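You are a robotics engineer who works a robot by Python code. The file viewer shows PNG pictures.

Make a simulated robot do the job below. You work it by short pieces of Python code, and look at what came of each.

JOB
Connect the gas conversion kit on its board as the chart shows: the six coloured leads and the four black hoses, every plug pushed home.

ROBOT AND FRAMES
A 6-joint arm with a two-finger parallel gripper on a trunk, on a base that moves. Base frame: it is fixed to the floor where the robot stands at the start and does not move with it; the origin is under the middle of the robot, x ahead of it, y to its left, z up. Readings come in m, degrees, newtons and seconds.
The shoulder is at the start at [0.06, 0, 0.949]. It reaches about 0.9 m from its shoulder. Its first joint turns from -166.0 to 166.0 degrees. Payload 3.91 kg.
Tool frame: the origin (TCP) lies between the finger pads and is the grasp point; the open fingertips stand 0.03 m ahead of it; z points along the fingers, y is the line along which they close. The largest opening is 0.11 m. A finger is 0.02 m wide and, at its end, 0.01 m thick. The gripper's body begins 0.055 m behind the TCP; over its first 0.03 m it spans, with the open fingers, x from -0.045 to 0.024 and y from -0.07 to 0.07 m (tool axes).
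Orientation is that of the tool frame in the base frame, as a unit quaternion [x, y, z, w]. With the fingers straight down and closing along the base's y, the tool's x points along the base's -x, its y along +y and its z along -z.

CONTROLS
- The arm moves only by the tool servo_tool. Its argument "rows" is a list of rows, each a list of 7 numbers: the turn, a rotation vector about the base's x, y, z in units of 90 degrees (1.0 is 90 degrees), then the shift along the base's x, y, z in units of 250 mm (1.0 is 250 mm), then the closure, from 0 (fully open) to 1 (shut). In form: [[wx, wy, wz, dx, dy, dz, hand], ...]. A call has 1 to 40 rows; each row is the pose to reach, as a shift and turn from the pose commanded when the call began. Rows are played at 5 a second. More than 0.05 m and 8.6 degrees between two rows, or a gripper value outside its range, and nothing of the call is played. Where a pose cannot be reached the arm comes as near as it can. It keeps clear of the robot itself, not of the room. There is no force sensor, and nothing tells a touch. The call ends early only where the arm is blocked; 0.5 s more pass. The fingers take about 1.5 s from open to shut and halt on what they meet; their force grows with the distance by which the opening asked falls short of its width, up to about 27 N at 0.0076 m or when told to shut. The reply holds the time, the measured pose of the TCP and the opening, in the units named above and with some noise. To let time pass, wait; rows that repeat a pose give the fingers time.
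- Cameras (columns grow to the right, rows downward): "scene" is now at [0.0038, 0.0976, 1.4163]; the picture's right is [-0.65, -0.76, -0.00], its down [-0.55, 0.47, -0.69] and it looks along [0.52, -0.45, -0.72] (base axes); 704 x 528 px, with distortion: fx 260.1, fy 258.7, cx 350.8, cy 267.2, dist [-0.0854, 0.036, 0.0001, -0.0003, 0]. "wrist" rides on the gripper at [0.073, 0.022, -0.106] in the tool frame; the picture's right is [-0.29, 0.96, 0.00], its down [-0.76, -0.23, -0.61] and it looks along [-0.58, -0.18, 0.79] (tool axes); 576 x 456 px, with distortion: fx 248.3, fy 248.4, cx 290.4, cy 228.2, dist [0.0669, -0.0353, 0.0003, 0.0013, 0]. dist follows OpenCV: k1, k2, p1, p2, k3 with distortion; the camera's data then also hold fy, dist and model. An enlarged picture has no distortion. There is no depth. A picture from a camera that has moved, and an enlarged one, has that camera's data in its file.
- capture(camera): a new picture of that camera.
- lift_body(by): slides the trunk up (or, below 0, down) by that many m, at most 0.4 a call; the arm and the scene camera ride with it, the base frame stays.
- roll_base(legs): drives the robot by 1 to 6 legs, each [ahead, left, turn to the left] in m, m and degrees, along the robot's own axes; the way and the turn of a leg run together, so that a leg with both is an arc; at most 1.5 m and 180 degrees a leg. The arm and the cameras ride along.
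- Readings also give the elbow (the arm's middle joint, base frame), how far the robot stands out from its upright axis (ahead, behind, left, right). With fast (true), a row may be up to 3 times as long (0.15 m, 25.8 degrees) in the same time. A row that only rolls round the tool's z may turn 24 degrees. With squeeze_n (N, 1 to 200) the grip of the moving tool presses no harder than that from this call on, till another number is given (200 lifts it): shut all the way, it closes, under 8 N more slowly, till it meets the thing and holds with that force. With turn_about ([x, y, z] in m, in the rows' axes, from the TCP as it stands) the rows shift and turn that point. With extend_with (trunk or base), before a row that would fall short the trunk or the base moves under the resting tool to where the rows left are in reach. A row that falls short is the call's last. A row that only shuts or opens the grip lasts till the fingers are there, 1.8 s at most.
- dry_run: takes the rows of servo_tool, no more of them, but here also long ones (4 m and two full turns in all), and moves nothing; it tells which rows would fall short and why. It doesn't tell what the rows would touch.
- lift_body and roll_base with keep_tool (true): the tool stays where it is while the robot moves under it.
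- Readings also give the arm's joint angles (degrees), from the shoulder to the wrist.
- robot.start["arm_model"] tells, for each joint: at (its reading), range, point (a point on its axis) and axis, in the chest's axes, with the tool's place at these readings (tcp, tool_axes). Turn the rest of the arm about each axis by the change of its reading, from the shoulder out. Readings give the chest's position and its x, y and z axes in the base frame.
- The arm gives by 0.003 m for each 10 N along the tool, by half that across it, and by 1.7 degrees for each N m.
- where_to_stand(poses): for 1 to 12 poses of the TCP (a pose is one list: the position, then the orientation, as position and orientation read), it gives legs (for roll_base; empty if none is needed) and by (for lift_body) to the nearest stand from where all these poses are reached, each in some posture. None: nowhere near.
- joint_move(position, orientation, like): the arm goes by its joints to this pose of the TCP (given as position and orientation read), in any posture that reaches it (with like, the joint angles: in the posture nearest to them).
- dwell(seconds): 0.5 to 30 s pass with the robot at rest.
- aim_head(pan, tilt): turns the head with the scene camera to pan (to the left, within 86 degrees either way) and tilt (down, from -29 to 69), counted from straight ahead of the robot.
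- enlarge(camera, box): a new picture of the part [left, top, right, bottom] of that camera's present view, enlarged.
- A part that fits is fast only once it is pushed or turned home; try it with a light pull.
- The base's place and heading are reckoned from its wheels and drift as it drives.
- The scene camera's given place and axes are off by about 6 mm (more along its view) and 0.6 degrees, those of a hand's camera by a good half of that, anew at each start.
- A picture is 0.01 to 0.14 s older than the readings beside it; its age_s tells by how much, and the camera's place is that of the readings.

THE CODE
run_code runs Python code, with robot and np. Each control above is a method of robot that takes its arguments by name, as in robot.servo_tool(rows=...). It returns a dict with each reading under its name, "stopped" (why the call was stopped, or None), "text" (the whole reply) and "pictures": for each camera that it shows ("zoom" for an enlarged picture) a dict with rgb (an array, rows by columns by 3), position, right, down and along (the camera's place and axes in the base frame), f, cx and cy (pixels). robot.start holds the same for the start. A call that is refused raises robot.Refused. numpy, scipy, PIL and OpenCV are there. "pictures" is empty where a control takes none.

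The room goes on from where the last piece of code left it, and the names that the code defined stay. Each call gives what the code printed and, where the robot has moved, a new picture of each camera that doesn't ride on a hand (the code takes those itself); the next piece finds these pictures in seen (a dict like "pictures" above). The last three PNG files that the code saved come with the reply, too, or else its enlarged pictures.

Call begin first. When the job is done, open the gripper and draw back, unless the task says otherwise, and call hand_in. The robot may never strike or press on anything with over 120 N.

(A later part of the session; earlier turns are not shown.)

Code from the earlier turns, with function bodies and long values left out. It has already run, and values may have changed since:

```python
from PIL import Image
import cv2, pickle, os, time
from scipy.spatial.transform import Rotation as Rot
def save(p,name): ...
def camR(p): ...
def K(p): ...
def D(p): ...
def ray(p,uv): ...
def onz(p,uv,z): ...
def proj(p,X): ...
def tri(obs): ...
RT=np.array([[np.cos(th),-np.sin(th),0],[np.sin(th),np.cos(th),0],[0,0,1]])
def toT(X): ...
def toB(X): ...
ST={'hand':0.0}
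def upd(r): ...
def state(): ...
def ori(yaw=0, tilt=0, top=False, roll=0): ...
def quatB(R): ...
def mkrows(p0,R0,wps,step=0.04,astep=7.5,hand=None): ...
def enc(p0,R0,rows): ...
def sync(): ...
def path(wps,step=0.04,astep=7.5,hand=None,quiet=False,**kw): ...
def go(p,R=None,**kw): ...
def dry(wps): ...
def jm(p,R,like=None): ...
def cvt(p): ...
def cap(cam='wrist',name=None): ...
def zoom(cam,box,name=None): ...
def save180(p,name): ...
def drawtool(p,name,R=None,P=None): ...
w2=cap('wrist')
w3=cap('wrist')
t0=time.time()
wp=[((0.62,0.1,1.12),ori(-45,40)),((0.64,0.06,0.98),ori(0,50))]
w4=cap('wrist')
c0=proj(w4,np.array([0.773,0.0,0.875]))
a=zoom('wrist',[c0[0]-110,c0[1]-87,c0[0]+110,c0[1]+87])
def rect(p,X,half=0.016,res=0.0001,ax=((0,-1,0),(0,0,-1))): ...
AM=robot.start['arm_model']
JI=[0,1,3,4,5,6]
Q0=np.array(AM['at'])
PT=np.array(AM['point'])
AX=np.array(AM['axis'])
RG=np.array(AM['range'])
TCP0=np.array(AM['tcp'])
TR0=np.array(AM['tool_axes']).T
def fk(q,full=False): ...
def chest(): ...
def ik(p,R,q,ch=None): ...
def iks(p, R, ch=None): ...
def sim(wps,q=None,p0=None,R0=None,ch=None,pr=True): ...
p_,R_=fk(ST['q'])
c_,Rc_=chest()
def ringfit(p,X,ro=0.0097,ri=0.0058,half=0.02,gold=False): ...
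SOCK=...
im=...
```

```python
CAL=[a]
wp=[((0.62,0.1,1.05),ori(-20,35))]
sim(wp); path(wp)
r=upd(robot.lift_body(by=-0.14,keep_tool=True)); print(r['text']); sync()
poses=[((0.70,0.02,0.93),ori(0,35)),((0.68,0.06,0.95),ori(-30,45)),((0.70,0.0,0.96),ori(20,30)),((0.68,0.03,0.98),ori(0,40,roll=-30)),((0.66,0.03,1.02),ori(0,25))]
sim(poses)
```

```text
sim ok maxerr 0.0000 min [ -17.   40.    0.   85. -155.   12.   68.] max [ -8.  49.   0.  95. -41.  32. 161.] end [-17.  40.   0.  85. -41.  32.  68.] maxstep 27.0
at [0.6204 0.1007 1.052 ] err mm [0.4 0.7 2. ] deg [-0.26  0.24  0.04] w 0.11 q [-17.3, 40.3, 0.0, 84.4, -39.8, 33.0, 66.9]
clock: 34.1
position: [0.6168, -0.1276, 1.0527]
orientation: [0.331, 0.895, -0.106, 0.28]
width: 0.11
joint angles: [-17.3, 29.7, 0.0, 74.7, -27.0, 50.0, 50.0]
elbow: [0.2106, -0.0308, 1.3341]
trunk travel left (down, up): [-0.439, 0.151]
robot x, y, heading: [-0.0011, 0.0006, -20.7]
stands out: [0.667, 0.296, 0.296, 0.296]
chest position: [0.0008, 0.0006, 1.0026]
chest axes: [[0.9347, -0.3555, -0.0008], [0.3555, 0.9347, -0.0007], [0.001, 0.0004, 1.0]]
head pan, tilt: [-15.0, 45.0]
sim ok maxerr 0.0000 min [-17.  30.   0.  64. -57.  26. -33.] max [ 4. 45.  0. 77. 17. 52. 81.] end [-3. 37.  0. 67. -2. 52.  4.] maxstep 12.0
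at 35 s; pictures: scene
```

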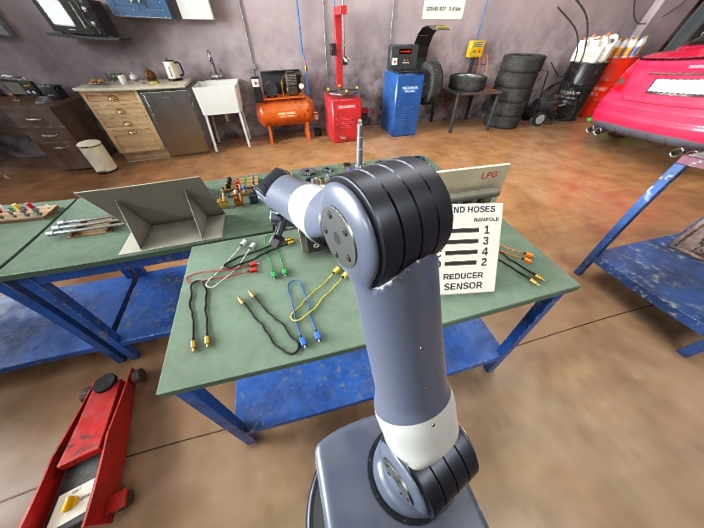

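```python
ZT=0.79
def boxpts(x,y,z,n=(3,3,3)):
    return np.array([[a,b,c] for a in np.linspace(*x,n[0]) for b in np.linspace(*y,n[1]) for c in np.linspace(*z,n[2])])
def robpts(p,R,q,w,ch=None):
    out={}
    f=np.r_[boxpts((-0.01,0.01),(w/2,w/2+0.01),(0.03,0.0),(2,2,3)),boxpts((-0.012,0.012),(w/2,w/2+0.018),(-0.005,-0.055),(2,2,4))]
    out['fing']=(np.r_[f,f*[1,-1,1]]@R.T+p,0)
    out['body']=(np.r_[boxpts((-0.024,0.024),(-0.072,0.072),(-0.10,-0.055),(2,9,3)),boxpts((-0.045,-0.024),(-0.05,0.05),(-0.092,-0.055),(2,7,2))]@R.T+p,0)
    out['cam']=(np.r_[boxpts((0.05,0.103),(-0.005,0.052),(-0.138,-0.092))]@R.T+p,0)
    out['wrist']=(np.array([[0,0,z] for z in np.linspace(-0.12,-0.21,6)])@R.T+p,0.042)
    c,Rc=chest() if ch is None else ch
    _,_,pts,_=fk(q,True); pts=pts@Rc.T+c
    out['fore']=(np.linspace(pts[3],pts[4],12),0.052)
    out['elbow']=(np.linspace(pts[2],pts[3],5),0.07)
    out['upper']=(np.linspace(pts[1],pts[2],12),0.065)
    return out
def obox(lo,hi): 
    lo,hi=np.array(lo,float),np.array(hi,float); return ((lo+hi)/2,np.eye(3),(hi-lo)/2)
OBS={'table':obox((0.36,-0.82,0.75),(0.99,0.57,ZT)),'board':obox((0.818,-0.745,ZT),(0.84,0.122,1.06)),
'ctrl':obox((0.773,-0.108,0.81),(0.82,0.095,0.968)),'rail':obox((0.773,-0.34,0.81),(0.82,-0.14,0.945)),'red':obox((0.77,-0.35,0.95),(0.82,-0.125,1.035)),'man':obox((0.765,-0.72,0.80),(0.82,-0.39,0.98))}
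def setchart(fl,yaw):
    # fl: front-left bottom corner (u,v); yaw: direction of the chart's depth axis
    Rz=Rot.from_euler('z',yaw,degrees=True).as_matrix(); o=np.array([fl[0],fl[1],ZT])
    W=0.415;Hh=0.296;lean=np.radians(31)
    Rp=Rz@Rot.from_euler('y',lean).as_matrix()
    OBS['chart']=(o+Rp@np.array([0.002,-W/2,Hh/2]),Rp,np.array([0.003,W/2,Hh/2]))
    OBS['chartbase']=(o+Rz@np.array([0.095,-W/2,0.002]),Rz,np.array([0.095,W/2,0.002]))
    for i,(a0,a1,h) in enumerate([(0.06,0.18,0.07),(0.10,0.16,0.14),(0.12,0.14,0.2)]):
        OBS['chartgus%d'%i]=(o+Rz@np.array([(a0+a1)/2,-W/2,h/2]),Rz,np.array([(a1-a0)/2,W/2-0.08,h/2]))
setchart((0.517,-0.082),-12.2)
def clear(p,R,q,w=None,ch=None,skip=()):
    w=ST['w'] if w is None else w; res={}
    for k,(P,rad) in robpts(p,R,q,w,ch).items():
        for n,(c,Rb,h) in OBS.items():
            if any((k==a or a=='*') and n.startswith(b) for a,b in skip): continue
            d=np.abs((P-c)@Rb)-h
            res[(k,n)]=float((np.linalg.norm(np.maximum(d,0),axis=1)+np.minimum(d.max(1),0)).min()-rad)
    return res
def check(wps,w=None,skip=(),q=None,p0=None,R0=None,ch=None,pr=True):
    ok,Q=sim(wps,q,p0,R0,ch,pr)
    rows=mkrows(ST['pc'] if p0 is None else p0,ST['Rc'] if R0 is None else R0,wps,0.02,4)
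    m={}
    for (p,R,h),qq in zip(rows,Q[1:]):
        for k,v in clear(p,R,qq,w,ch,skip).items(): m[k]=min(m.get(k,9),v)
    s=sorted(m.items(),key=lambda t:t[1])[:4]
    if pr: print('  clear mm',[(k[0]+'-'+k[1],round(v*1000)) for k,v in s])
    return ok,s[0][1],Q
def safe(wps,margin=0.01,skip=(),w=None,**kw):
    ok,c,Q=check(wps,w,skip,pr=False)
    if not ok or c<margin:
        check(wps,w,skip); raise RuntimeError('unsafe path')
    return path(wps,**kw)
poses=[((0.70,0.02,0.93),ori(0,35)),((0.68,0.06,0.95),ori(-30,45)),((0.70,0.04,0.96),ori(20,30)),((0.68,0.03,0.98),ori(0,40,roll=-30)),((0.68,0.05,0.97),ori(10,40,roll=25)),((0.66,0.03,1.02),ori(0,25))]
check(poses)
```

```text
sim ok maxerr 0.0000 min [-17.  30.   0.  65. -57.  26. -42.] max [ 5. 45.  0. 77. 53. 52. 81.] end [-3. 37.  0. 67. -2. 52.  4.] maxstep 12.0
  clear mm [('fing-ctrl', 29), ('body-chart', 51), ('fing-chart', 61), ('fing-board', 74)]
at 35 s; pictures: none, as the robot has not moved
```

```python
def zoomat(X,half=60,cam='wrist',name=None,ref=None):
    ref=ref or cap(cam)
    c0=proj(ref,np.array(X,float)); H,W=ref['rgb'].shape[:2]; hy=half*H/W
    cx=np.clip(c0[0],half,W-half); cy=np.clip(c0[1],hy,H-hy)
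    z=zoom(cam,[cx-half,cy-hy,cx+half,cy+hy])
    if name: (save180 if cam=='wrist' else save)(z,name)
    return z
def sheet(ims,name,cols=3,scale=1):
    ims=[np.ascontiguousarray(i) for i in ims]
    h=max(i.shape[0] for i in ims);w=max(i.shape[1] for i in ims);rows=(len(ims)+cols-1)//cols
    S=np.zeros((rows*h,cols*w,3),np.uint8)
    for n,i in enumerate(ims): S[n//cols*h:n//cols*h+i.shape[0],n%cols*w:n%cols*w+i.shape[1]]=i
    if scale!=1: S=cv2.resize(S,None,fx=scale,fy=scale,interpolation=cv2.INTER_AREA)
    Image.fromarray(S).save(name)
for P,R in poses:
    go(P,R); state()
    CAL.append(zoomat((0.773,-0.005,0.875),140))
sheet([c['rgb'][::-1,::-1] for c in CAL[1:]],'a.png',3,0.6)
OBSV=[]
for i,c in enumerate(CAL):
    for k,X in SOCK.items():
        Y,sc,im=ringfit(c,X)
        if sc>0.8: OBSV.append((i,k,proj(c,Y)))
        print(i,k,np.round((Y-X)*1000,1),round(sc,2),end=' | ')
    print()
```

```text
at [0.7008 0.0202 0.9282] err mm [ 0.8  0.2 -1.8] deg [ 0.31  0.03 -0.07] w 0.11 q [-2.1, 45.2, 0.0, 72.3, -2.1, 27.5, 3.8]
at [0.6789 0.0594 0.9485] err mm [-1.1 -0.6 -1.5] deg [-0.   -0.06  0.06] w 0.11 q [-14.9, 43.9, 0.0, 75.1, -53.1, 38.5, 81.3]
at [0.6986 0.0397 0.9584] err mm [-1.4 -0.3 -1.6] deg [ 0.18  0.05 -0.29] w 0.11 q [-0.4, 45.1, 0.0, 65.0, 14.6, 42.2, -27.8]
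at [0.6802 0.0306 0.9776] err mm [ 0.2  0.6 -2.4] deg [ 0.41 -0.05 -0.05] w 0.11 q [-12.4, 40.7, 0.0, 76.8, -56.4, 37.6, 40.3]
at [0.6793 0.0497 0.9684] err mm [-0.7 -0.3 -1.6] deg [ 0.19  0.16 -0.22] w 0.11 q [4.5, 41.5, 0.0, 76.2, 52.3, 36.6, -41.1]
at [0.6588 0.0309 1.0177] err mm [-1.2  0.9 -2.3] deg [-0.06 -0.03 -0.17] w 0.11 q [-3.4, 36.5, 0.0, 66.9, -1.9, 51.6, 4.4]
0 cV [0.  0.1 0.5] 0.9 | 0 cP [0.  0.2 0.2] 0.91 | 0 c1 [0.  0.5 0.2] 0.91 | 0 c2 [0.  0.1 0.2] 0.91 | 0 c3 [ 0.  -0.4  0.1] 0.91 | 0 c4 [0.  0.3 0. ] 0.91 | 
1 cV [ 0.  -1.1  3.5] 0.88 | 1 cP [ 0.  -1.2  3.1] 0.9 | 1 c1 [ 0.  -0.4  3. ] 0.9 | 1 c2 [ 0.  -1.1  2.9] 0.9 | 1 c3 [ 0.  -1.7  2.8] 0.9 | 1 c4 [ 0.  -1.2  2.6] 0.91 | 
2 cV [0.  0.9 2.6] 0.91 | 2 cP [0.  1.8 2.4] 0.92 | 2 c1 [0.  1.1 3.1] 0.91 | 2 c2 [0.  1.1 3.1] 0.93 | 2 c3 [0.  1.  2.9] 0.93 | 2 c4 [0.  2.1 2.9] 0.93 | 
3 cV [ 0.  -2.3  2.2] 0.9 | 3 cP [ 0.  -2.   2.1] 0.9 | 3 c1 [ 0.  -1.9  2.1] 0.92 | 3 c2 [ 0.  -2.3  2. ] 0.92 | 3 c3 [ 0.  -2.7  2. ] 0.92 | 3 c4 [ 0.  -2.1  1.9] 0.92 | 
4 cV [ 0.  -0.1 -0.3] 0.9 | 4 cP [ 0.   0.1 -0.6] 0.92 | 4 c1 [ 0.   0.4 -0.5] 0.91 | 4 c2 [ 0.   0.  -0.6] 0.91 | 4 c3 [ 0.  -0.5 -0.8] 0.92 | 4 c4 [ 0.   0.1 -0.9] 0.92 | 
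5 cV [ 0.  -2.6  2.6] 0.91 | 5 cP [ 0.  -1.2  0.6] 0.26 | 5 c1 [ 0.  -2.2  2.8] 0.93 | 5 c2 [ 0.  -2.4  2.6] 0.93 | 5 c3 [ 0.  -2.6  2.5] 0.92 | 5 c4 [ 0.  -1.8  2.3] 0.92 | 
6 cV [ 0.  -0.2  3.7] 0.93 | 6 cP [0.  0.7 3.5] 0.93 | 6 c1 [0.  0.  4.3] 0.94 | 6 c2 [0.  0.  4.3] 0.94 | 6 c3 [0.  0.  4.2] 0.94 | 6 c4 [0.  1.  4.1] 0.94 |
at 49 s; pictures: scene, a.png
```

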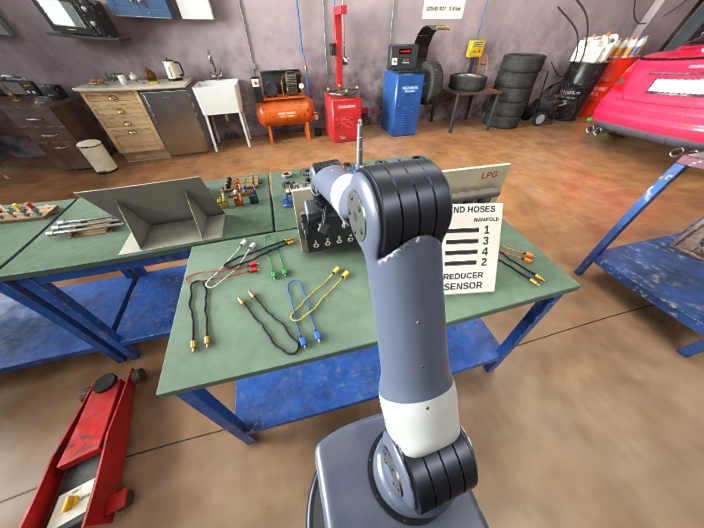

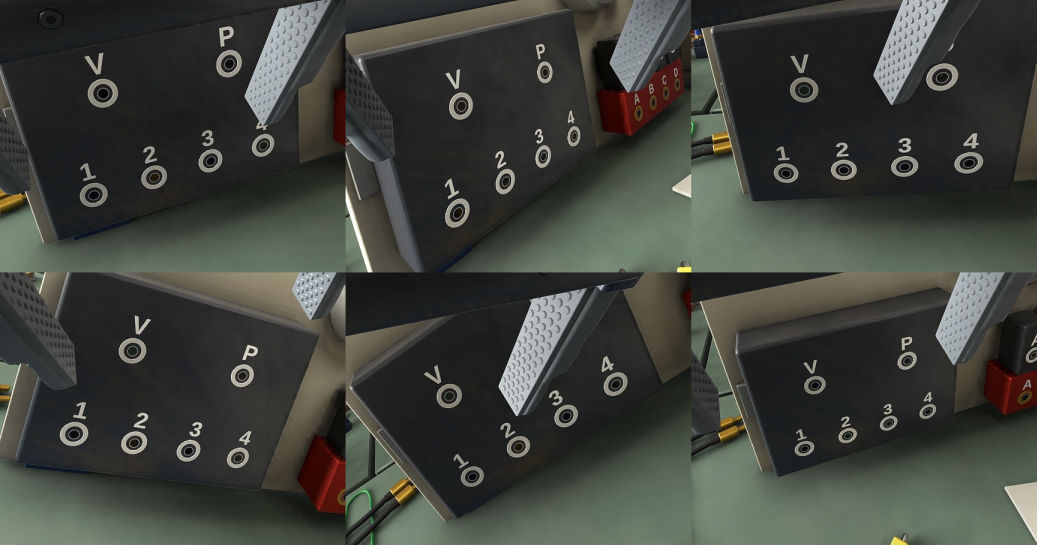

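```python
from scipy.optimize import least_squares
def corr(p,x):
    q=dict(p); R=camR(p); q['position']=np.array(p['position'])+R@x[:3]
    R=R@Rot.from_rotvec(x[3:6]).as_matrix(); q['right'],q['down'],q['along']=R.T
    return q
def ba(CAL,OBSV,init,x0=np.zeros(6),posesig=(0.0004,0.0012)):
    names=sorted(set(o[1] for o in OBSV)); n=len(names); m=len(CAL)
    def res(x):
        X=x[6:6+3*n].reshape(-1,3); dp=x[6+3*n:].reshape(-1,6); out=[]
        cams=[]
        for c,d in zip(CAL,dp):
            q=corr(c,x[:6]); Rr=Rot.from_rotvec(d[3:]).as_matrix()
            q['position']=c['tp']+d[:3]+Rr@(q['position']-c['tp'])
            for k in('right','down','along'): q[k]=Rr@q[k]
            cams.append(q)
        for i,k,uv in OBSV:
            c=cams[i]; cc=(X[names.index(k)]-c['position'])@np.stack([c['right'],c['down'],c['along']],1)
            out+=list((np.array([c['f']*cc[0]/cc[2]+c['cx'],c['f']*cc[1]/cc[2]+c['cy']])-uv)/0.3)
        out+=list((dp[:,:3]/posesig[0]).ravel())+list((dp[:,3:]/posesig[1]).ravel())
        out+=list(x[:3]/0.004)+list(x[3:6]/0.007)
        return np.array(out)
    x=np.r_[x0,np.array([init[k] for k in names]).ravel(),np.zeros(6*m)]
    s=least_squares(res,x,x_scale=0.001)
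    cov=np.linalg.inv(s.jac.T@s.jac)
    print('he mm',s.x[:3]*1000,'deg',np.degrees(s.x[3:6]),'sd',np.sqrt(np.diag(cov))[:3]*1000,np.degrees(np.sqrt(np.diag(cov))[3:6]))
    print('px rms',0.3*np.sqrt(np.mean(s.fun[:2*len(OBSV)]**2)))
    dp=s.x[6+3*n:].reshape(-1,6); print('pose res mm/deg\n',np.round(np.c_[dp[:,:3]*1000,np.degrees(dp[:,3:])],2))
    return s.x[:6],dict(zip(names,s.x[6:6+3*n].reshape(-1,3)))
HE,PTS=ba(CAL,OBSV,SOCK)
for k,v in PTS.items(): print(k,v)
for c in CAL: print((c['position']-c['tp'])@c['tR'], np.degrees(Rot.from_matrix(c['tR'].T@camR(c)).as_rotvec()))
```

```text
he mm [-0.9557 -1.6776  5.9975] deg [-0.1262 -0.301  -0.188 ] sd [0.7689 0.7653 0.9484] [0.1202 0.1485 0.166 ]
px rms 0.09253205231527521
pose res mm/deg
 [[ 0.44 -0.72  0.36 -0.05 -0.05 -0.02]
 [ 0.66  0.18 -0.76 -0.01 -0.01  0.02]
 [ 0.08  0.28 -0.2   0.02 -0.    0.04]
 [-0.28  0.15  0.22  0.05  0.01 -0.02]
 [-0.    0.35  0.46 -0.01 -0.01  0.02]
 [-0.38 -0.2   0.22 -0.05  0.01 -0.02]
 [-0.52 -0.03 -0.3   0.04  0.07 -0.03]]
c1 [0.7754 0.0554 0.8453]
c2 [0.7753 0.0116 0.8454]
c3 [ 0.7751 -0.0323  0.8454]
c4 [ 0.775  -0.0761  0.8454]
cP [ 0.775  -0.054   0.9152]
cV [0.7753 0.0336 0.9151]
[ 0.0728  0.022  -0.1048] [-25.7018 -34.6591 102.5608]
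[ 0.0732  0.0216 -0.1078] [-25.8034 -34.6819 102.5786]
[ 0.0724  0.021  -0.1052] [-25.786  -34.6505 102.477 ]
[ 0.0719  0.0213 -0.1042] [-25.6773 -34.7535 102.5539]
[ 0.0729  0.021  -0.1047] [-25.7889 -34.6448 102.4928]
[ 0.0713  0.0215 -0.1046] [-25.6833 -34.7464 102.6122]
[ 0.0715  0.0214 -0.1051] [-25.9672 -34.7501 102.4805]
at 49 s; pictures: none, as the robot has not moved
```

```python
L=[]
for i in range(8):
    state(); r=robot.capture(camera='wrist'); p=cvt(r['pictures']['wrist'])
    L.append(np.r_[ST['p'],p['position'],np.degrees(Rot.from_matrix(ST['R']@ST['Rc'].T).as_rotvec()),np.degrees(Rot.from_matrix(camR(p)).as_rotvec())])
print(r.keys()); print(np.array(L)); print(ST['pc'])
print(CAL[-1]['position'],CAL[-1]['tp'])
```

```text
dict_keys(['stopped', 'text', 'taken', 'pictures'])
[[  0.6588   0.0309   1.0176   0.5496   0.0528   1.0826  -0.0557  -0.0299  -0.1709 102.8088  72.4805  51.6301]
 [  0.6588   0.0309   1.0176   0.5496   0.0528   1.0826  -0.0557  -0.0299  -0.1709 102.8088  72.4805  51.6301]
 [  0.6588   0.0309   1.0176   0.5496   0.0528   1.0826  -0.0557  -0.0299  -0.1709 102.8088  72.4805  51.6301]
 [  0.6588   0.0309   1.0176   0.5496   0.0528   1.0826  -0.0557  -0.0299  -0.1709 102.8088  72.4805  51.6301]
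 [  0.6588   0.0309   1.0176   0.5496   0.0528   1.0826  -0.0557  -0.0299  -0.1709 102.8088  72.4805  51.6301]
 [  0.6588   0.0309   1.0176   0.5496   0.0528   1.0826  -0.0557  -0.0299  -0.1709 102.8088  72.4805  51.6301]
 [  0.6588   0.0309   1.0176   0.5496   0.0528   1.0826  -0.0557  -0.0299  -0.1709 102.8088  72.4805  51.6301]
 [  0.6588   0.0309   1.0176   0.5496   0.0528   1.0826  -0.0557  -0.0299  -0.1709 102.8088  72.4805  51.6301]]
[0.66 0.03 1.02]
[0.5496 0.0528 1.0826] [0.6588 0.031  1.0176]
at 53 s; pictures: scene
```

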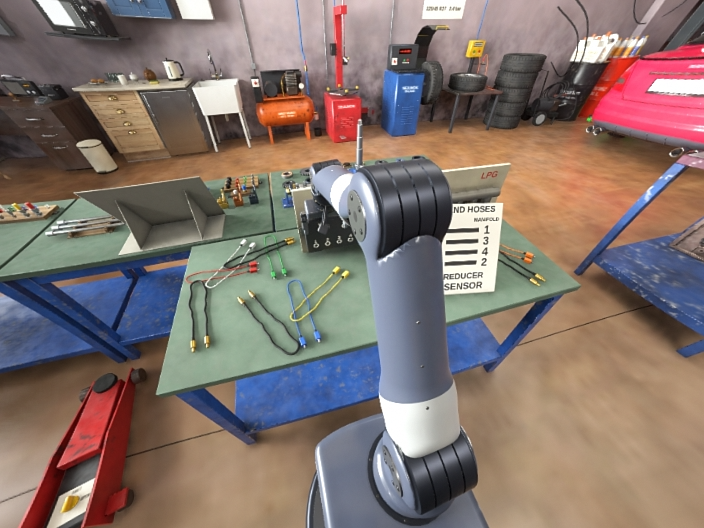

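```python
NOMp=np.array([0.0728,0.0217,-0.1056]); NOMR=Rot.from_rotvec(np.radians([-25.77,-34.70,102.55])).as_matrix()
def fuse(p):
    q=dict(p); q['position']=0.5*(p['position']+p['tp']+p['tR']@NOMp)
    R=Rot.from_matrix([camR(p),p['tR']@NOMR]).mean().as_matrix(); q['right'],q['down'],q['along']=R.T
    return q
HE,PTS=ba([fuse(c) for c in CAL],OBSV,SOCK)
for k,v in PTS.items(): print(k,v)
def C(p): return corr(fuse(p),HE) if p['cam']=='wrist' else p
MAP=[]
poses=[((0.62,0.15,1.05),ori(0,5)),((0.60,0.35,1.05),ori(0,5)),((0.72,0.30,1.05),ori(0,25)),((0.45,0.30,1.05),ori(0,0)),((0.45,0.1,1.05),ori(0,0))]
check(poses)
for P,R in poses:
    safe([(P,R)]); state(); MAP.append(zoom('wrist',[100,0,460,284]))
sheet([c['rgb'][::-1,::-1] for c in MAP],'a.png',3,0.8)
```

```text
he mm [-1.5594 -1.8906  5.1363] deg [-0.1809 -0.1733 -0.2137] sd [0.7709 0.7672 0.9488] [0.12   0.1484 0.1657]
px rms 0.07027768958841188
pose res mm/deg
 [[ 0.2  -0.46  0.06 -0.03 -0.02 -0.02]
 [-0.01  0.21 -0.25 -0.   -0.   -0.  ]
 [ 0.03  0.05 -0.29  0.02  0.    0.03]
 [ 0.03  0.26 -0.13  0.03  0.01 -0.  ]
 [ 0.03  0.08  0.26 -0.02 -0.01  0.01]
 [-0.16 -0.12  0.24 -0.04 -0.   -0.  ]
 [-0.12 -0.02  0.11  0.03  0.02 -0.02]]
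c1 [0.7753 0.0555 0.8447]
c2 [0.7752 0.0115 0.8448]
c3 [ 0.7751 -0.0325  0.8449]
c4 [ 0.7751 -0.0765  0.845 ]
cP [ 0.7751 -0.0544  0.9149]
cV [0.7753 0.0336 0.9148]
sim ok maxerr 0.0000 min [-38.  17.   0.  14. -11.  52.   4.] max [-3. 63.  0. 85.  0. 96. 38.] end [-14.  17.   0.  85.   0.  77.  14.] maxstep 7.0
  clear mm [('fing-chart', 85), ('body-chart', 98), ('fing-ctrl', 103), ('fing-board', 136)]
at [0.6184 0.1513 1.0483] err mm [-1.6  1.3 -1.7] deg [ 0.23  0.03 -0.25] w 0.11 q [-15.5, 42.6, 0.0, 48.4, -1.2, 84.1, 15.8]
at [0.6004 0.3497 1.0478] err mm [ 0.4 -0.3 -2.2] deg [-0.   -0.02 -0.15] w 0.11 q [-33.8, 57.4, 0.0, 22.4, -2.8, 96.0, 33.7]
at [0.7191 0.303  1.0461] err mm [-0.9  3.  -3.9] deg [ 0.03  0.1  -0.15] w 0.11 q [-27.7, 62.9, 0.0, 15.2, -11.5, 79.7, 27.8]
at [0.4503 0.3014 1.052 ] err mm [0.3 1.4 2. ] deg [ 0.15 -0.2  -0.24] w 0.11 q [-37.5, 30.8, 0.0, 66.6, 0.0, 82.3, 37.7]
at [0.4493 0.1018 1.0499] err mm [-0.7  1.8 -0.1] deg [ 0.13 -0.09 -0.24] w 0.11 q [-14.4, 17.3, 0.0, 85.2, 0.1, 77.2, 14.6]
at 64 s; pictures: scene, a.png
```

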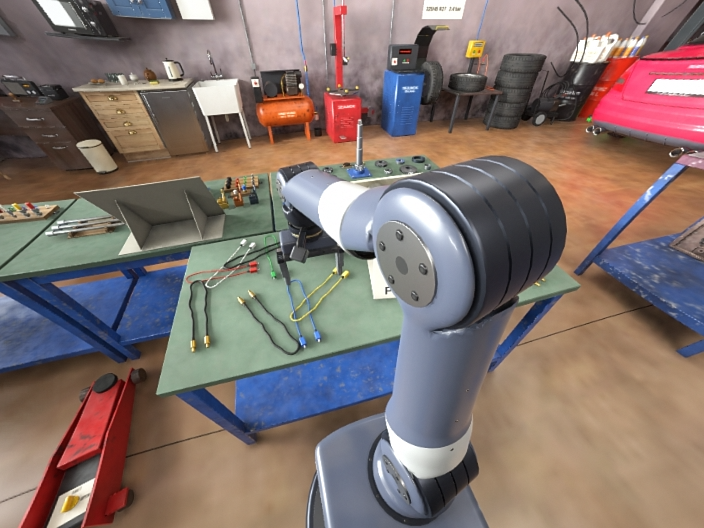

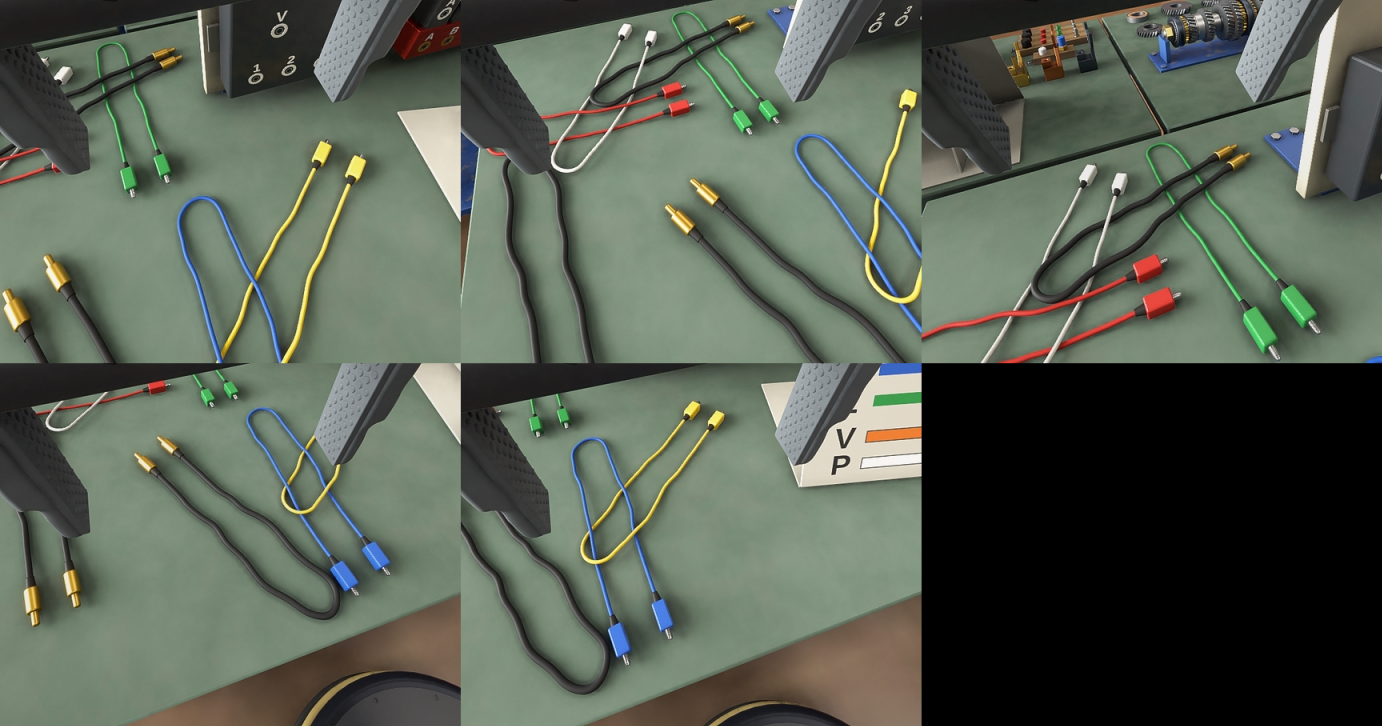

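```python
def topview(pics,urange,vrange,res=0.001,z=None,name=None,grid=0.1):
    z=ZT+0.004 if z is None else z
    cu,cv_=np.mean(urange),np.mean(vrange); out=None
    for p in pics:
        p=C(p); im,G=rect(p,(cu,cv_,z),((vrange[1]-vrange[0])/2,(urange[1]-urange[0])/2),res,((0,-1,0),(-1,0,0)))
        if out is None: out=im.copy()
        else:
            m=cv2.dilate((out.sum(2)==0).astype(np.uint8),np.ones((5,5),np.uint8))>0; m&=im.sum(2)>0; out[m]=im[m]
    if grid:
        for u in np.arange(np.ceil(urange[0]/grid)*grid,urange[1],grid):
            y=int(round((G[0,0,0]-u)/res)); cv2.putText(out,'%.2f'%u,(2,y-2),0,0.4,(255,255,0),1)
            for v in np.arange(np.ceil(vrange[0]/grid)*grid,vrange[1],grid):
                x=int(round((G[0,0,1]-v)/res)); cv2.drawMarker(out,(x,y),(255,0,255),cv2.MARKER_CROSS,7)
                cv2.putText(out,'%.2f'%v,(x-14,out.shape[0]-3),0,0.4,(255,255,0),1)
    if name: Image.fromarray(out).save(name)
    return out,G
safe([((0.40,-0.05,1.22),ori(0,0))])
robot.aim_head(pan=10,tilt=48)
sm=zoom('scene',[170,130,470,400]); 
topview([sm],(0.3,1.02),(-0.15,0.62),0.001,name='a.png')
r=upd(robot.roll_base(legs=[[0.02,-0.33,0]])); print(r['text']); sync()
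```

```text
at [ 0.398  -0.0482  1.2183] err mm [-2.   1.8 -1.7] deg [ 0.27 -0.18 -0.24] w 0.11 q [8.3, 6.0, 0.0, 69.1, 0.2, 104.7, -8.1]
clock: 69.6
position: [0.2553, -0.5048, 1.219]
orientation: [0.181, 0.983, 0.001, 0.001]
width: 0.11
joint angles: [8.3, 6.1, 0.0, 69.1, 0.2, 104.6, -8.0]
elbow: [-0.034, -0.3436, 1.3675]
trunk travel left (down, up): [-0.442, 0.148]
robot x, y, heading: [-0.0979, -0.318, -20.7]
stands out: [0.444, 0.296, 0.296, 0.296]
chest position: [-0.099, -0.3172, 1.0013]
chest axes: [[0.9356, -0.353, -0.0002], [0.353, 0.9356, -0.0006], [0.0004, 0.0005, 1.0]]
head pan, tilt: [9.9, 48.0]
at 70 s; pictures: scene, a.png
```

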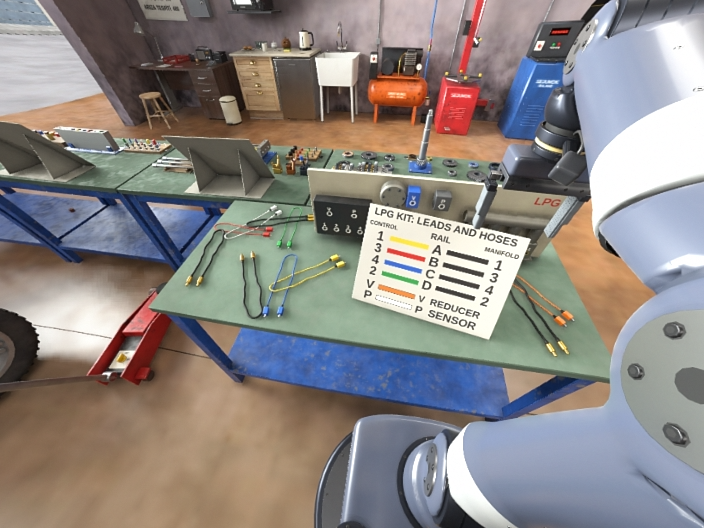

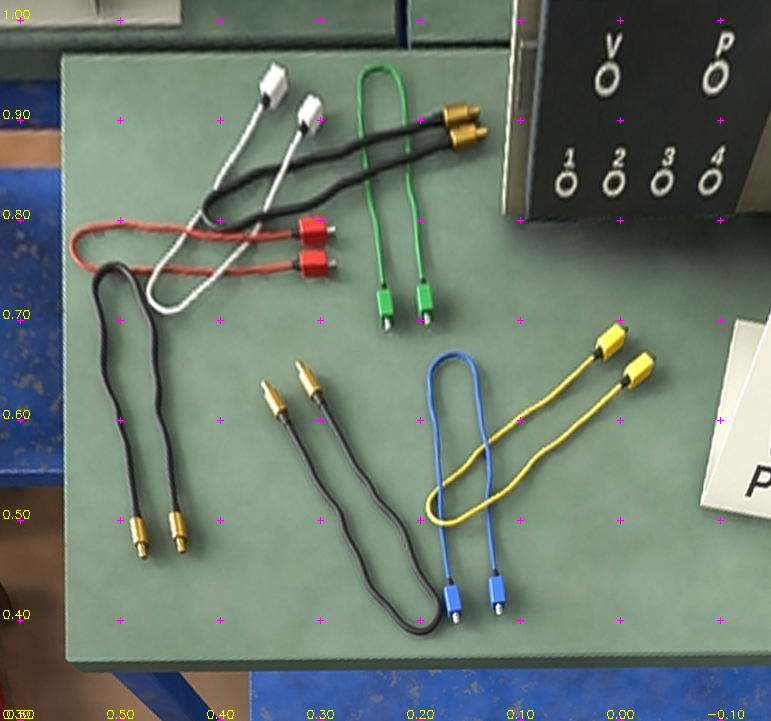

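```python
CH=[]
for P,R in [((0.48,-0.22,1.25),ori(0,5)),((0.52,-0.45,1.25),ori(0,5))]:
    safe([(P,R)]); state(); CH.append(cap('wrist'))
save180(CH[0],'a.png'); save180(CH[1],'b.png')
robot.aim_head(pan=-10,tilt=48)
```

```text
at [ 0.4828 -0.2203  1.2475] err mm [ 2.8 -0.3 -2.5] deg [-0.09 -0.15 -0.27] w 0.11 q [-16.0, 16.6, 0.0, 52.3, -1.5, 106.2, 15.9]
at [ 0.5218 -0.4471  1.2491] err mm [ 1.8  2.9 -0.9] deg [-0.21 -0.17 -0.16] w 0.11 q [15.3, 23.4, 0.0, 43.2, 1.4, 108.4, -14.4]
at 77 s; pictures: scene, a.png, b.png
```

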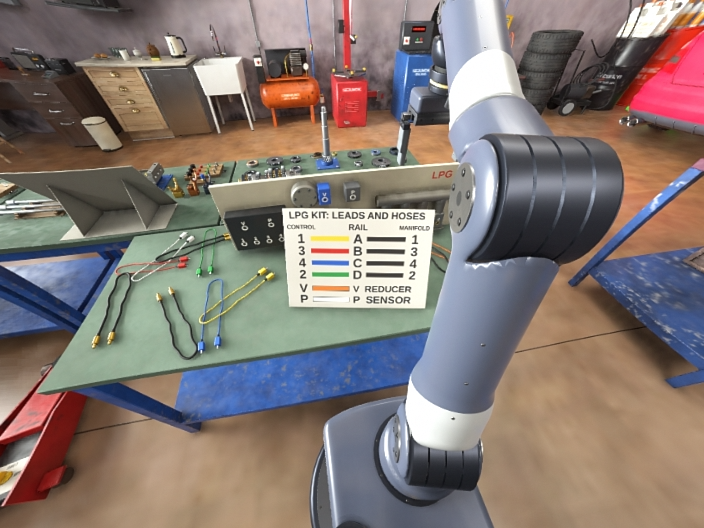

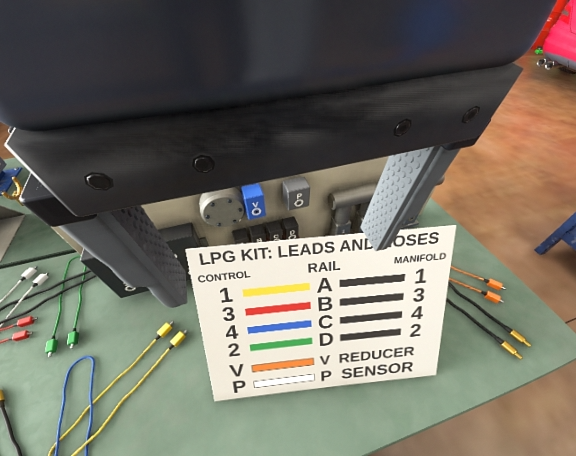

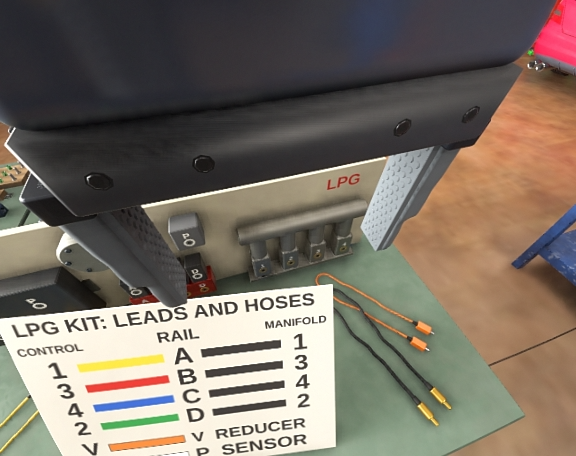

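```python
def f180(p,xy): H,W=p['rgb'].shape[:2]; return (W-1-xy[0],H-1-xy[1])
def tri180(obs): return tri([(C(p),f180(p,xy)) for p,xy in obs])
print('TR',tri180([(CH[0],(456,225)),(CH[1],(332,284))]))
print('BR',tri180([(CH[0],(436,375)),(CH[1],(336,447))]))
print('TL',tri180([(CH[0],(186,249)),(CH[1],(0,318))]))
print('TL',tri180([(CH[0],(186,249)),(w2,(278,333))]))
print('BL',tri180([(CH[0],(215,401)),(w3,(417,374))]))
print('backL',tri180([(w4,(502,385)),(w3,(284.5,395))]))
print('sP',tri180([(CH[0],(299,202)),(CH[1],(189,243))]))
print('hose tip',tri180([(CH[0],(521,359)),(CH[1],(437,426))]))
```

```text
TR (array([ 0.5842, -0.5292,  1.0473]), [array([0.4, 0.6]), array([-0.4, -0.8])])
BR (array([ 0.4366, -0.5019,  0.7852]), [array([0.2, 0.2]), array([-0.1, -0.3])])
TL (array([ 0.6729, -0.1186,  1.0383]), [array([-0.1, -0.1]), array([0.1, 0.2])])
TL (array([ 0.6701, -0.1193,  1.041 ]), [array([-0. , -0.4]), array([0.5, 0.3])])
BL (array([ 0.5199, -0.0891,  0.779 ]), [array([ 0.4, -0.8]), array([1.1, 0.3])])
backL (array([ 0.7085, -0.1229,  0.7853]), [array([ 0.4, -0.5]), array([0.1, 0.5])])
sP (array([ 0.7678, -0.3366,  0.9925]), [array([-0.1, -0.3]), array([0.2, 0.4])])
hose tip (array([ 0.411 , -0.6773,  0.7873]), [array([0.4, 0.4]), array([-0.4, -0.5])])
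at 77 s; pictures: none, as the robot has not moved
```

```python
ZT=0.782
OBS['table']=obox((0.36,-0.82,0.74),(0.99,0.57,ZT))
CHART0=dict(TL=np.array([0.671,-0.119,1.042]),TR=np.array([0.584,-0.529,1.045]),BL=np.array([0.520,-0.089,0.783]),BR=np.array([0.435,-0.500,0.783]))
setchart((0.520,-0.089),-11.9)
def chartgrasp(top,yaw,sgn=1,depth=0.015):
    d=np.array([np.cos(np.radians(yaw)),np.sin(np.radians(yaw)),0]); a=np.radians(30.3)
    up=np.sin(a)*d+np.cos(a)*np.array([0,0,1]); n=-np.cos(a)*d+np.sin(a)*np.array([0,0,1])
    z=-up;y=sgn*n;R=np.stack([np.cross(y,z),y,z],1)
    return top-up*depth-n*0.002,R,up
upd(robot.lift_body(by=0.13,keep_tool=True)); sync()
top=(CHART0['TL']+CHART0['TR'])/2
for sg in (1,-1):
    Pg,Rg,up=chartgrasp(top,-11.9,sg)
    print(sg,Rg[:,0]); check([((0.55,-0.33,1.17),ori(90*sg,0)),(Pg+up*0.07,Rg),(Pg,Rg)],w=0.05)
```

```text
1 [-0.2062 -0.9785  0.    ]
sim BAD maxerr 0.0000 min [ -0.  21.   0.  11.   0.  80. -90.] max [ 15.  73.   0.  73.   6. 125. -15.] end [  1.  66.   0.  36.   6. 108. -79.] maxstep 13.0
  clear mm [('fing-chartgus2', 17), ('fing-chart', 19), ('body-chart', 47), ('body-red', 51)]
-1 [ 0.2062  0.9785 -0.    ]
sim BAD maxerr 0.0000 min [ -0.  21.   0.  11.  -1.  80. -15.] max [ 15.  73.   0.  72.   6. 125. 103.] end [  1.  66.   0.  36.   6. 108. 101.] maxstep 13.0
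  clear mm [('fing-chartgus2', 17), ('fing-chart', 19), ('body-chart', 47), ('body-red', 51)]
at 80 s; pictures: scene
```

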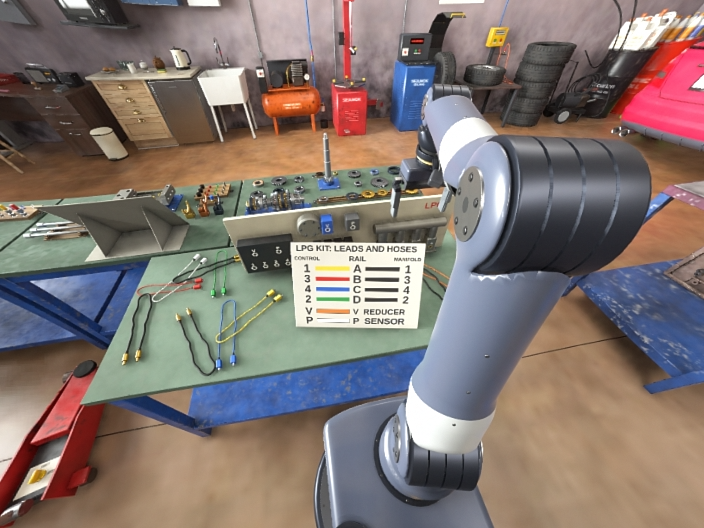

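```python
Pg,Rg,up=chartgrasp(top,-11.9,1,0.012)
def rotw(R,axis,deg): return Rot.from_rotvec(np.array(axis)/np.linalg.norm(axis)*np.radians(deg)).as_matrix()@R
wax=np.array([np.sin(np.radians(11.9)),np.cos(np.radians(11.9)),0])
Rpre=rotw(Rg,wax,-22); print(Rpre[:,2])
wp=[((0.58,-0.33,1.15),Rpre),(Pg+[0.01,0,0.07],Rpre),(Pg+[0.006,0,0.02],rotw(Rg,wax,-10)),(Pg,Rg)]
check(wp,w=0.11)
safe(wp[:2]); safe(wp[2:],step=0.015,astep=4); state()
w=cap('wrist','w.png')
z=zoomat(top,90,'scene','a.png')
```

```text
[-0.1413  0.0298 -0.9895]
sim ok maxerr 0.0000 min [ -0.  21.   0.  35.   1.  85. -79.] max [ 15.  66.   0.  69.   6. 108. -15.] end [  1.  66.   0.  35.   6. 108. -79.] maxstep 4.0
  clear mm [('fing-chartgus2', 42), ('fing-chart', 45), ('body-chart', 50), ('body-red', 51)]
at [ 0.6378 -0.3228  1.1037] err mm [4.5 0.3 1.6] deg [-0.09  0.3   0.06] w 0.11 q [-0.2, 49.6, 0.0, 49.2, 1.6, 89.4, -78.0]
at [ 0.6233 -0.3228  1.0338] err mm [0.  0.3 1.7] deg [-0.01  0.1   0.08] w 0.11 q [1.2, 65.9, 0.0, 35.1, 5.7, 109.0, -78.9]
at 86 s; pictures: scene, w.png, a.png
```

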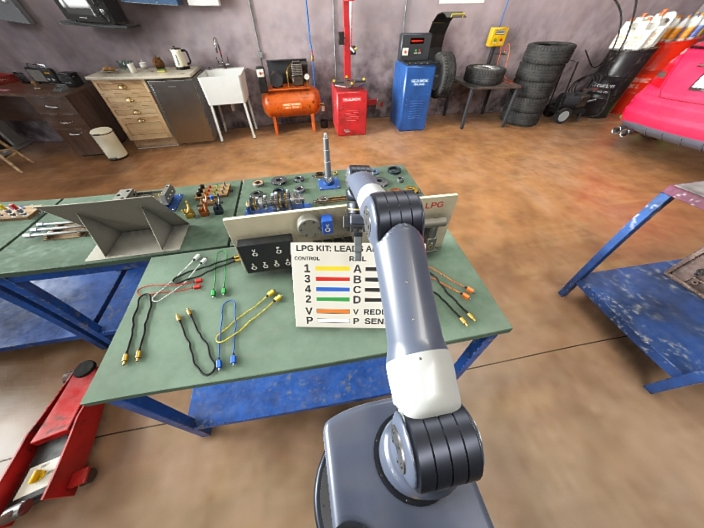

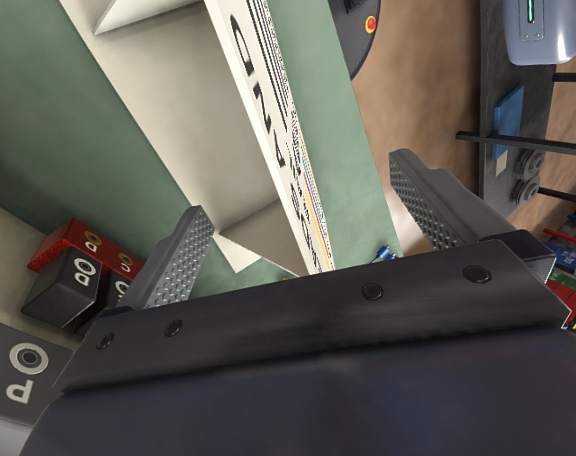

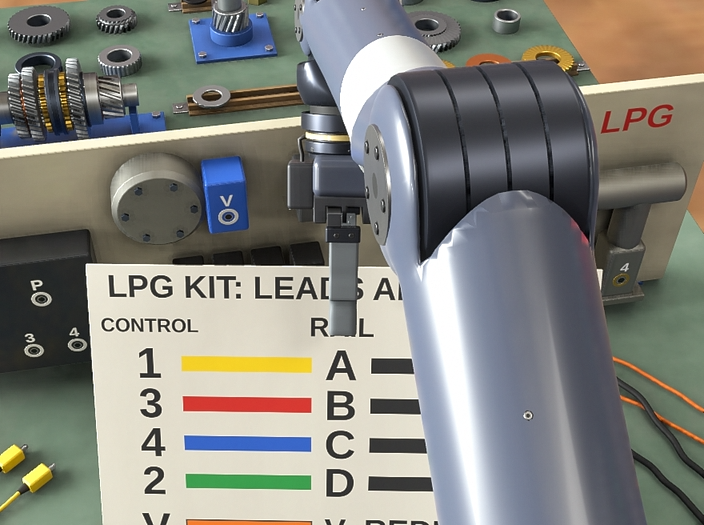

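```python
def toolcam(p):
    # the picture with its camera given in the tool frame
    q=dict(p); q['position']=NOMp.copy(); q['right'],q['down'],q['along']=NOMR.T
    return corr(q,HE)
tc=toolcam(w)
E=onz(tc,np.array([(218,0),(321,272),(205,0),(309,274)],float),-0.011); print(E)
def grip(width=None,hand=None,n=3,**kw):
    h=hand if hand is not None else 1-width/0.11
    ST['hand']=h
    r=upd(robot.servo_tool(rows=[[0,0,0,0,0,0,h]]*n,**kw)); return r
yoff=E[:,1].mean(); print(yoff)
Pg2=ST['pc']+Rg[:,1]*yoff
go(Pg2,hand=0.8); grip(0.022)
w=cap('wrist'); b0=zoom('scene',[280,290,360,350])
r=grip(hand=1.0,n=5); print(ST['w'],ST['p'])
w_=cap('wrist'); b1=zoom('scene',[280,290,360,350])
go(ST['pc']+[0,0,0.004],step=0.001); state(); print(ST['p'])
w__=cap('wrist'); b2=zoom('scene',[280,290,360,350])
sheet([w['rgb'],w_['rgb'],w__['rgb'],b0['rgb'],b1['rgb'],b2['rgb']],'a.png',3,0.7)
```

```text
[[ 0.0835  0.003  -0.011 ]
 [-0.0263  0.0065 -0.011 ]
 [ 0.0845 -0.0002 -0.011 ]
 [-0.026   0.0001 -0.011 ]]
0.0023454721391126363
at [ 0.6225 -0.3244  1.0348] err mm [ 1.2 -1.7  1.5] deg [-0.25  0.5   0.23] w 0.0314 q [1.2, 65.7, 0.0, 35.3, 5.6, 109.1, -78.8]
0.0028 [ 0.6219 -0.3222  1.0351]
at [ 0.6225 -0.3218  1.0377] err mm [1.2 0.9 0.4] deg [-0.08  0.02  0.1 ] w 0.0028 q [1.2, 65.2, 0.0, 35.6, 5.7, 108.8, -78.9]
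[ 0.6225 -0.3217  1.0379]
at 91 s; pictures: scene, a.png
```

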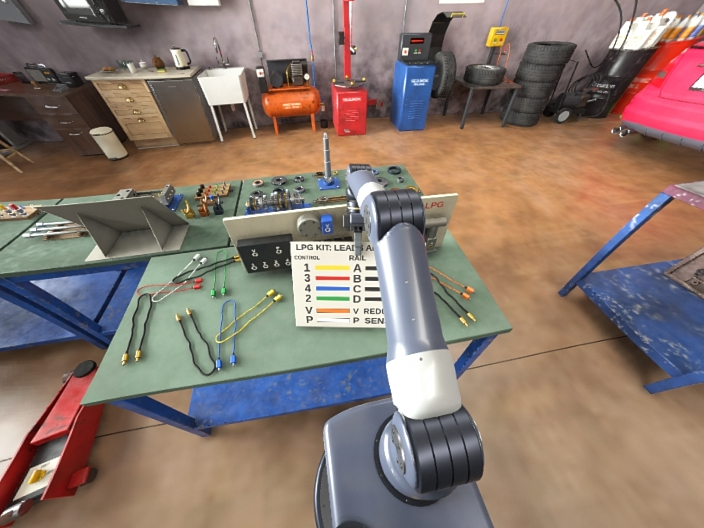

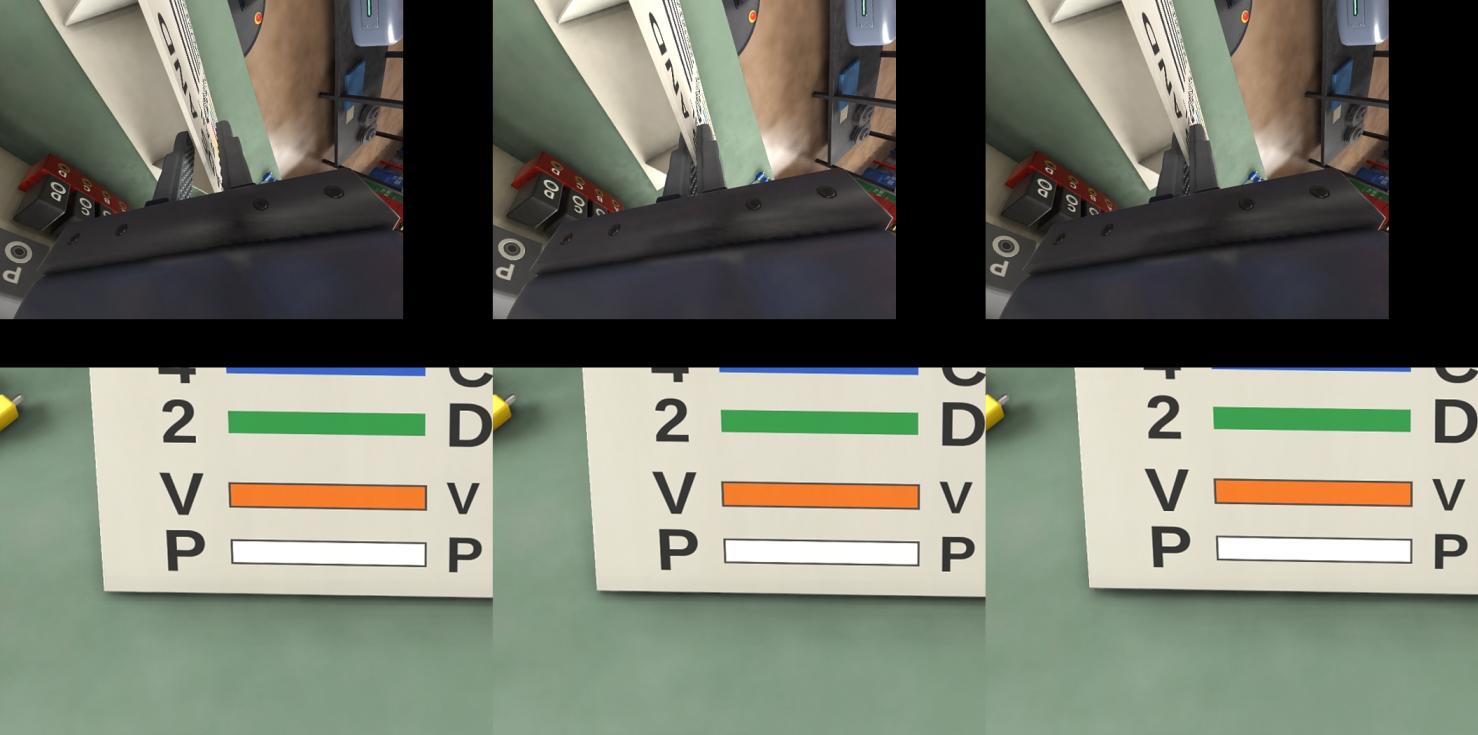

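```python
CHG=dict(P=Pg2.copy(),R=Rg.copy())
cen0=np.array([*(CHART0['BL'][:2]+CHART0['BR'][:2])/2+0.095*np.array([np.cos(np.radians(-11.9)),np.sin(np.radians(-11.9))]),ZT])
print(cen0)
def chartpose(cen,rot,lift):
    Rz=Rot.from_euler('z',rot,degrees=True).as_matrix()
    return (np.array([cen[0],cen[1],ZT+lift])+Rz@(CHG['P']-cen0),Rz@CHG['R'])
cen1=(0.475,-0.31)
wp=[chartpose(cen0,0,0.025),chartpose(cen1,0,0.025)]+[chartpose(cen1,-a_,0.025) for a_ in np.linspace(0,168.1,13)[1:]]
sk=[('*','chart')]
check(wp,skip=sk)
safe(wp[:2],skip=sk,step=0.012); 
w=cap('wrist','w.png')
```

```text
[ 0.5705 -0.3141  0.782 ]
sim ok maxerr 0.0000 min [ -5.   8.   0.  35.  -9.  15. -80.] max [ 20.  65.   0. 127.  44. 111. 103.] end [ -5.   8.   0. 127.  -9.  15. 103.] maxstep 16.0
  clear mm [('body-red', 61), ('body-board', 90), ('body-man', 103), ('wrist-red', 105)]
at [ 0.5268 -0.3197  1.0596] err mm [ 1.  -1.1  1.3] deg [-0.04  0.02  0.25] w 0.0028 q [1.0, 47.8, 0.0, 65.0, 5.5, 97.0, -79.9]
at 93 s; pictures: scene, w.png
```

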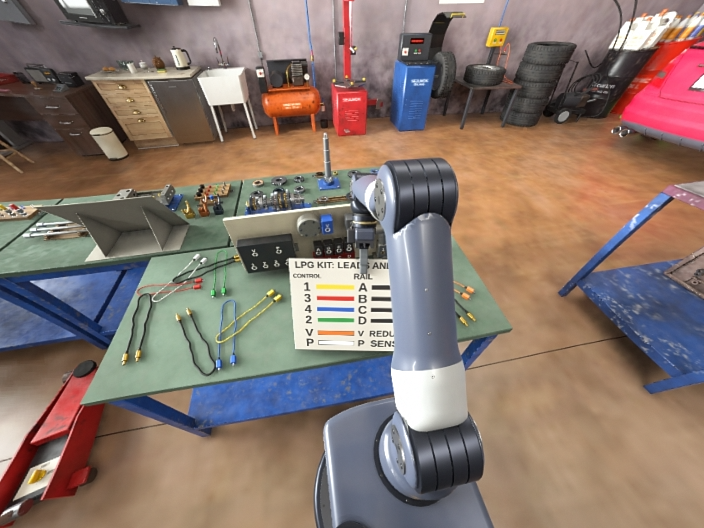

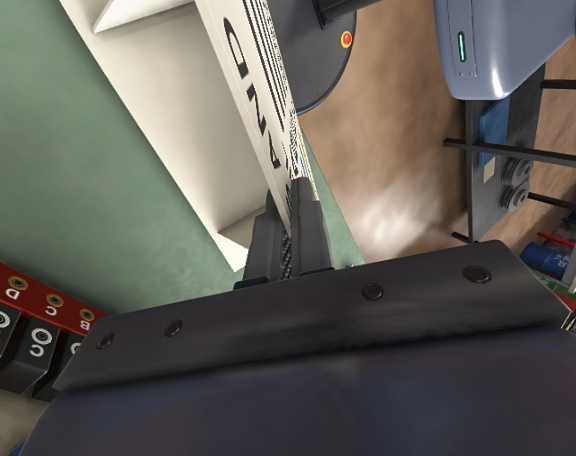

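```python
sp=C(cap('scene')); print('chest front',onz(sp,(324,425),ST['r']['chest position'][2]-0.16),onz(sp,(405,398),ST['r']['chest position'][2]-0.16))
upd(robot.lift_body(by=-0.07,keep_tool=True)); sync()
cen2=(0.505,-0.31)
wp=[chartpose(cen2,0,0.025)]+[chartpose(cen2,-a_,0.025) for a_ in np.linspace(0,168.1,13)[1:]]
check(wp,skip=sk)
safe(wp[:7],skip=sk,step=0.012,astep=4)
w=cap('wrist'); sc1=cap('scene')
safe(wp[7:],skip=sk,step=0.012,astep=4)
w_=cap('wrist'); sheet([w['rgb'],sc1['rgb'],w_['rgb']],'a.png',3,0.7)
```

```text
chest front [ 0.1591 -0.1566  0.9682] [ 0.1822 -0.3427  0.9682]
sim ok maxerr 0.0000 min [ -4.   3.   0.  53.  -4.  30. -79.] max [ 19.  48.   0. 116.  35. 109.  97.] end [ -4.   3.   0. 116.  -4.  30.  97.] maxstep 10.0
  clear mm [('body-red', 123), ('body-board', 155), ('body-man', 156), ('wrist-red', 158)]
at [ 0.5    -0.3623  1.0578] err mm [-1.7 -0.8 -0.5] deg [-0.28 -0.02  0.21] w 0.0028 q [17.9, 26.6, 0.0, 87.7, 30.6, 74.8, -22.6]
at [ 0.4529 -0.3125  1.0572] err mm [-0.6 -0.4 -1.1] deg [0.18 0.1  0.48] w 0.0028 q [-4.2, 3.5, 0.0, 116.3, -3.8, 30.0, 96.9]
at 107 s; pictures: scene, a.png
```

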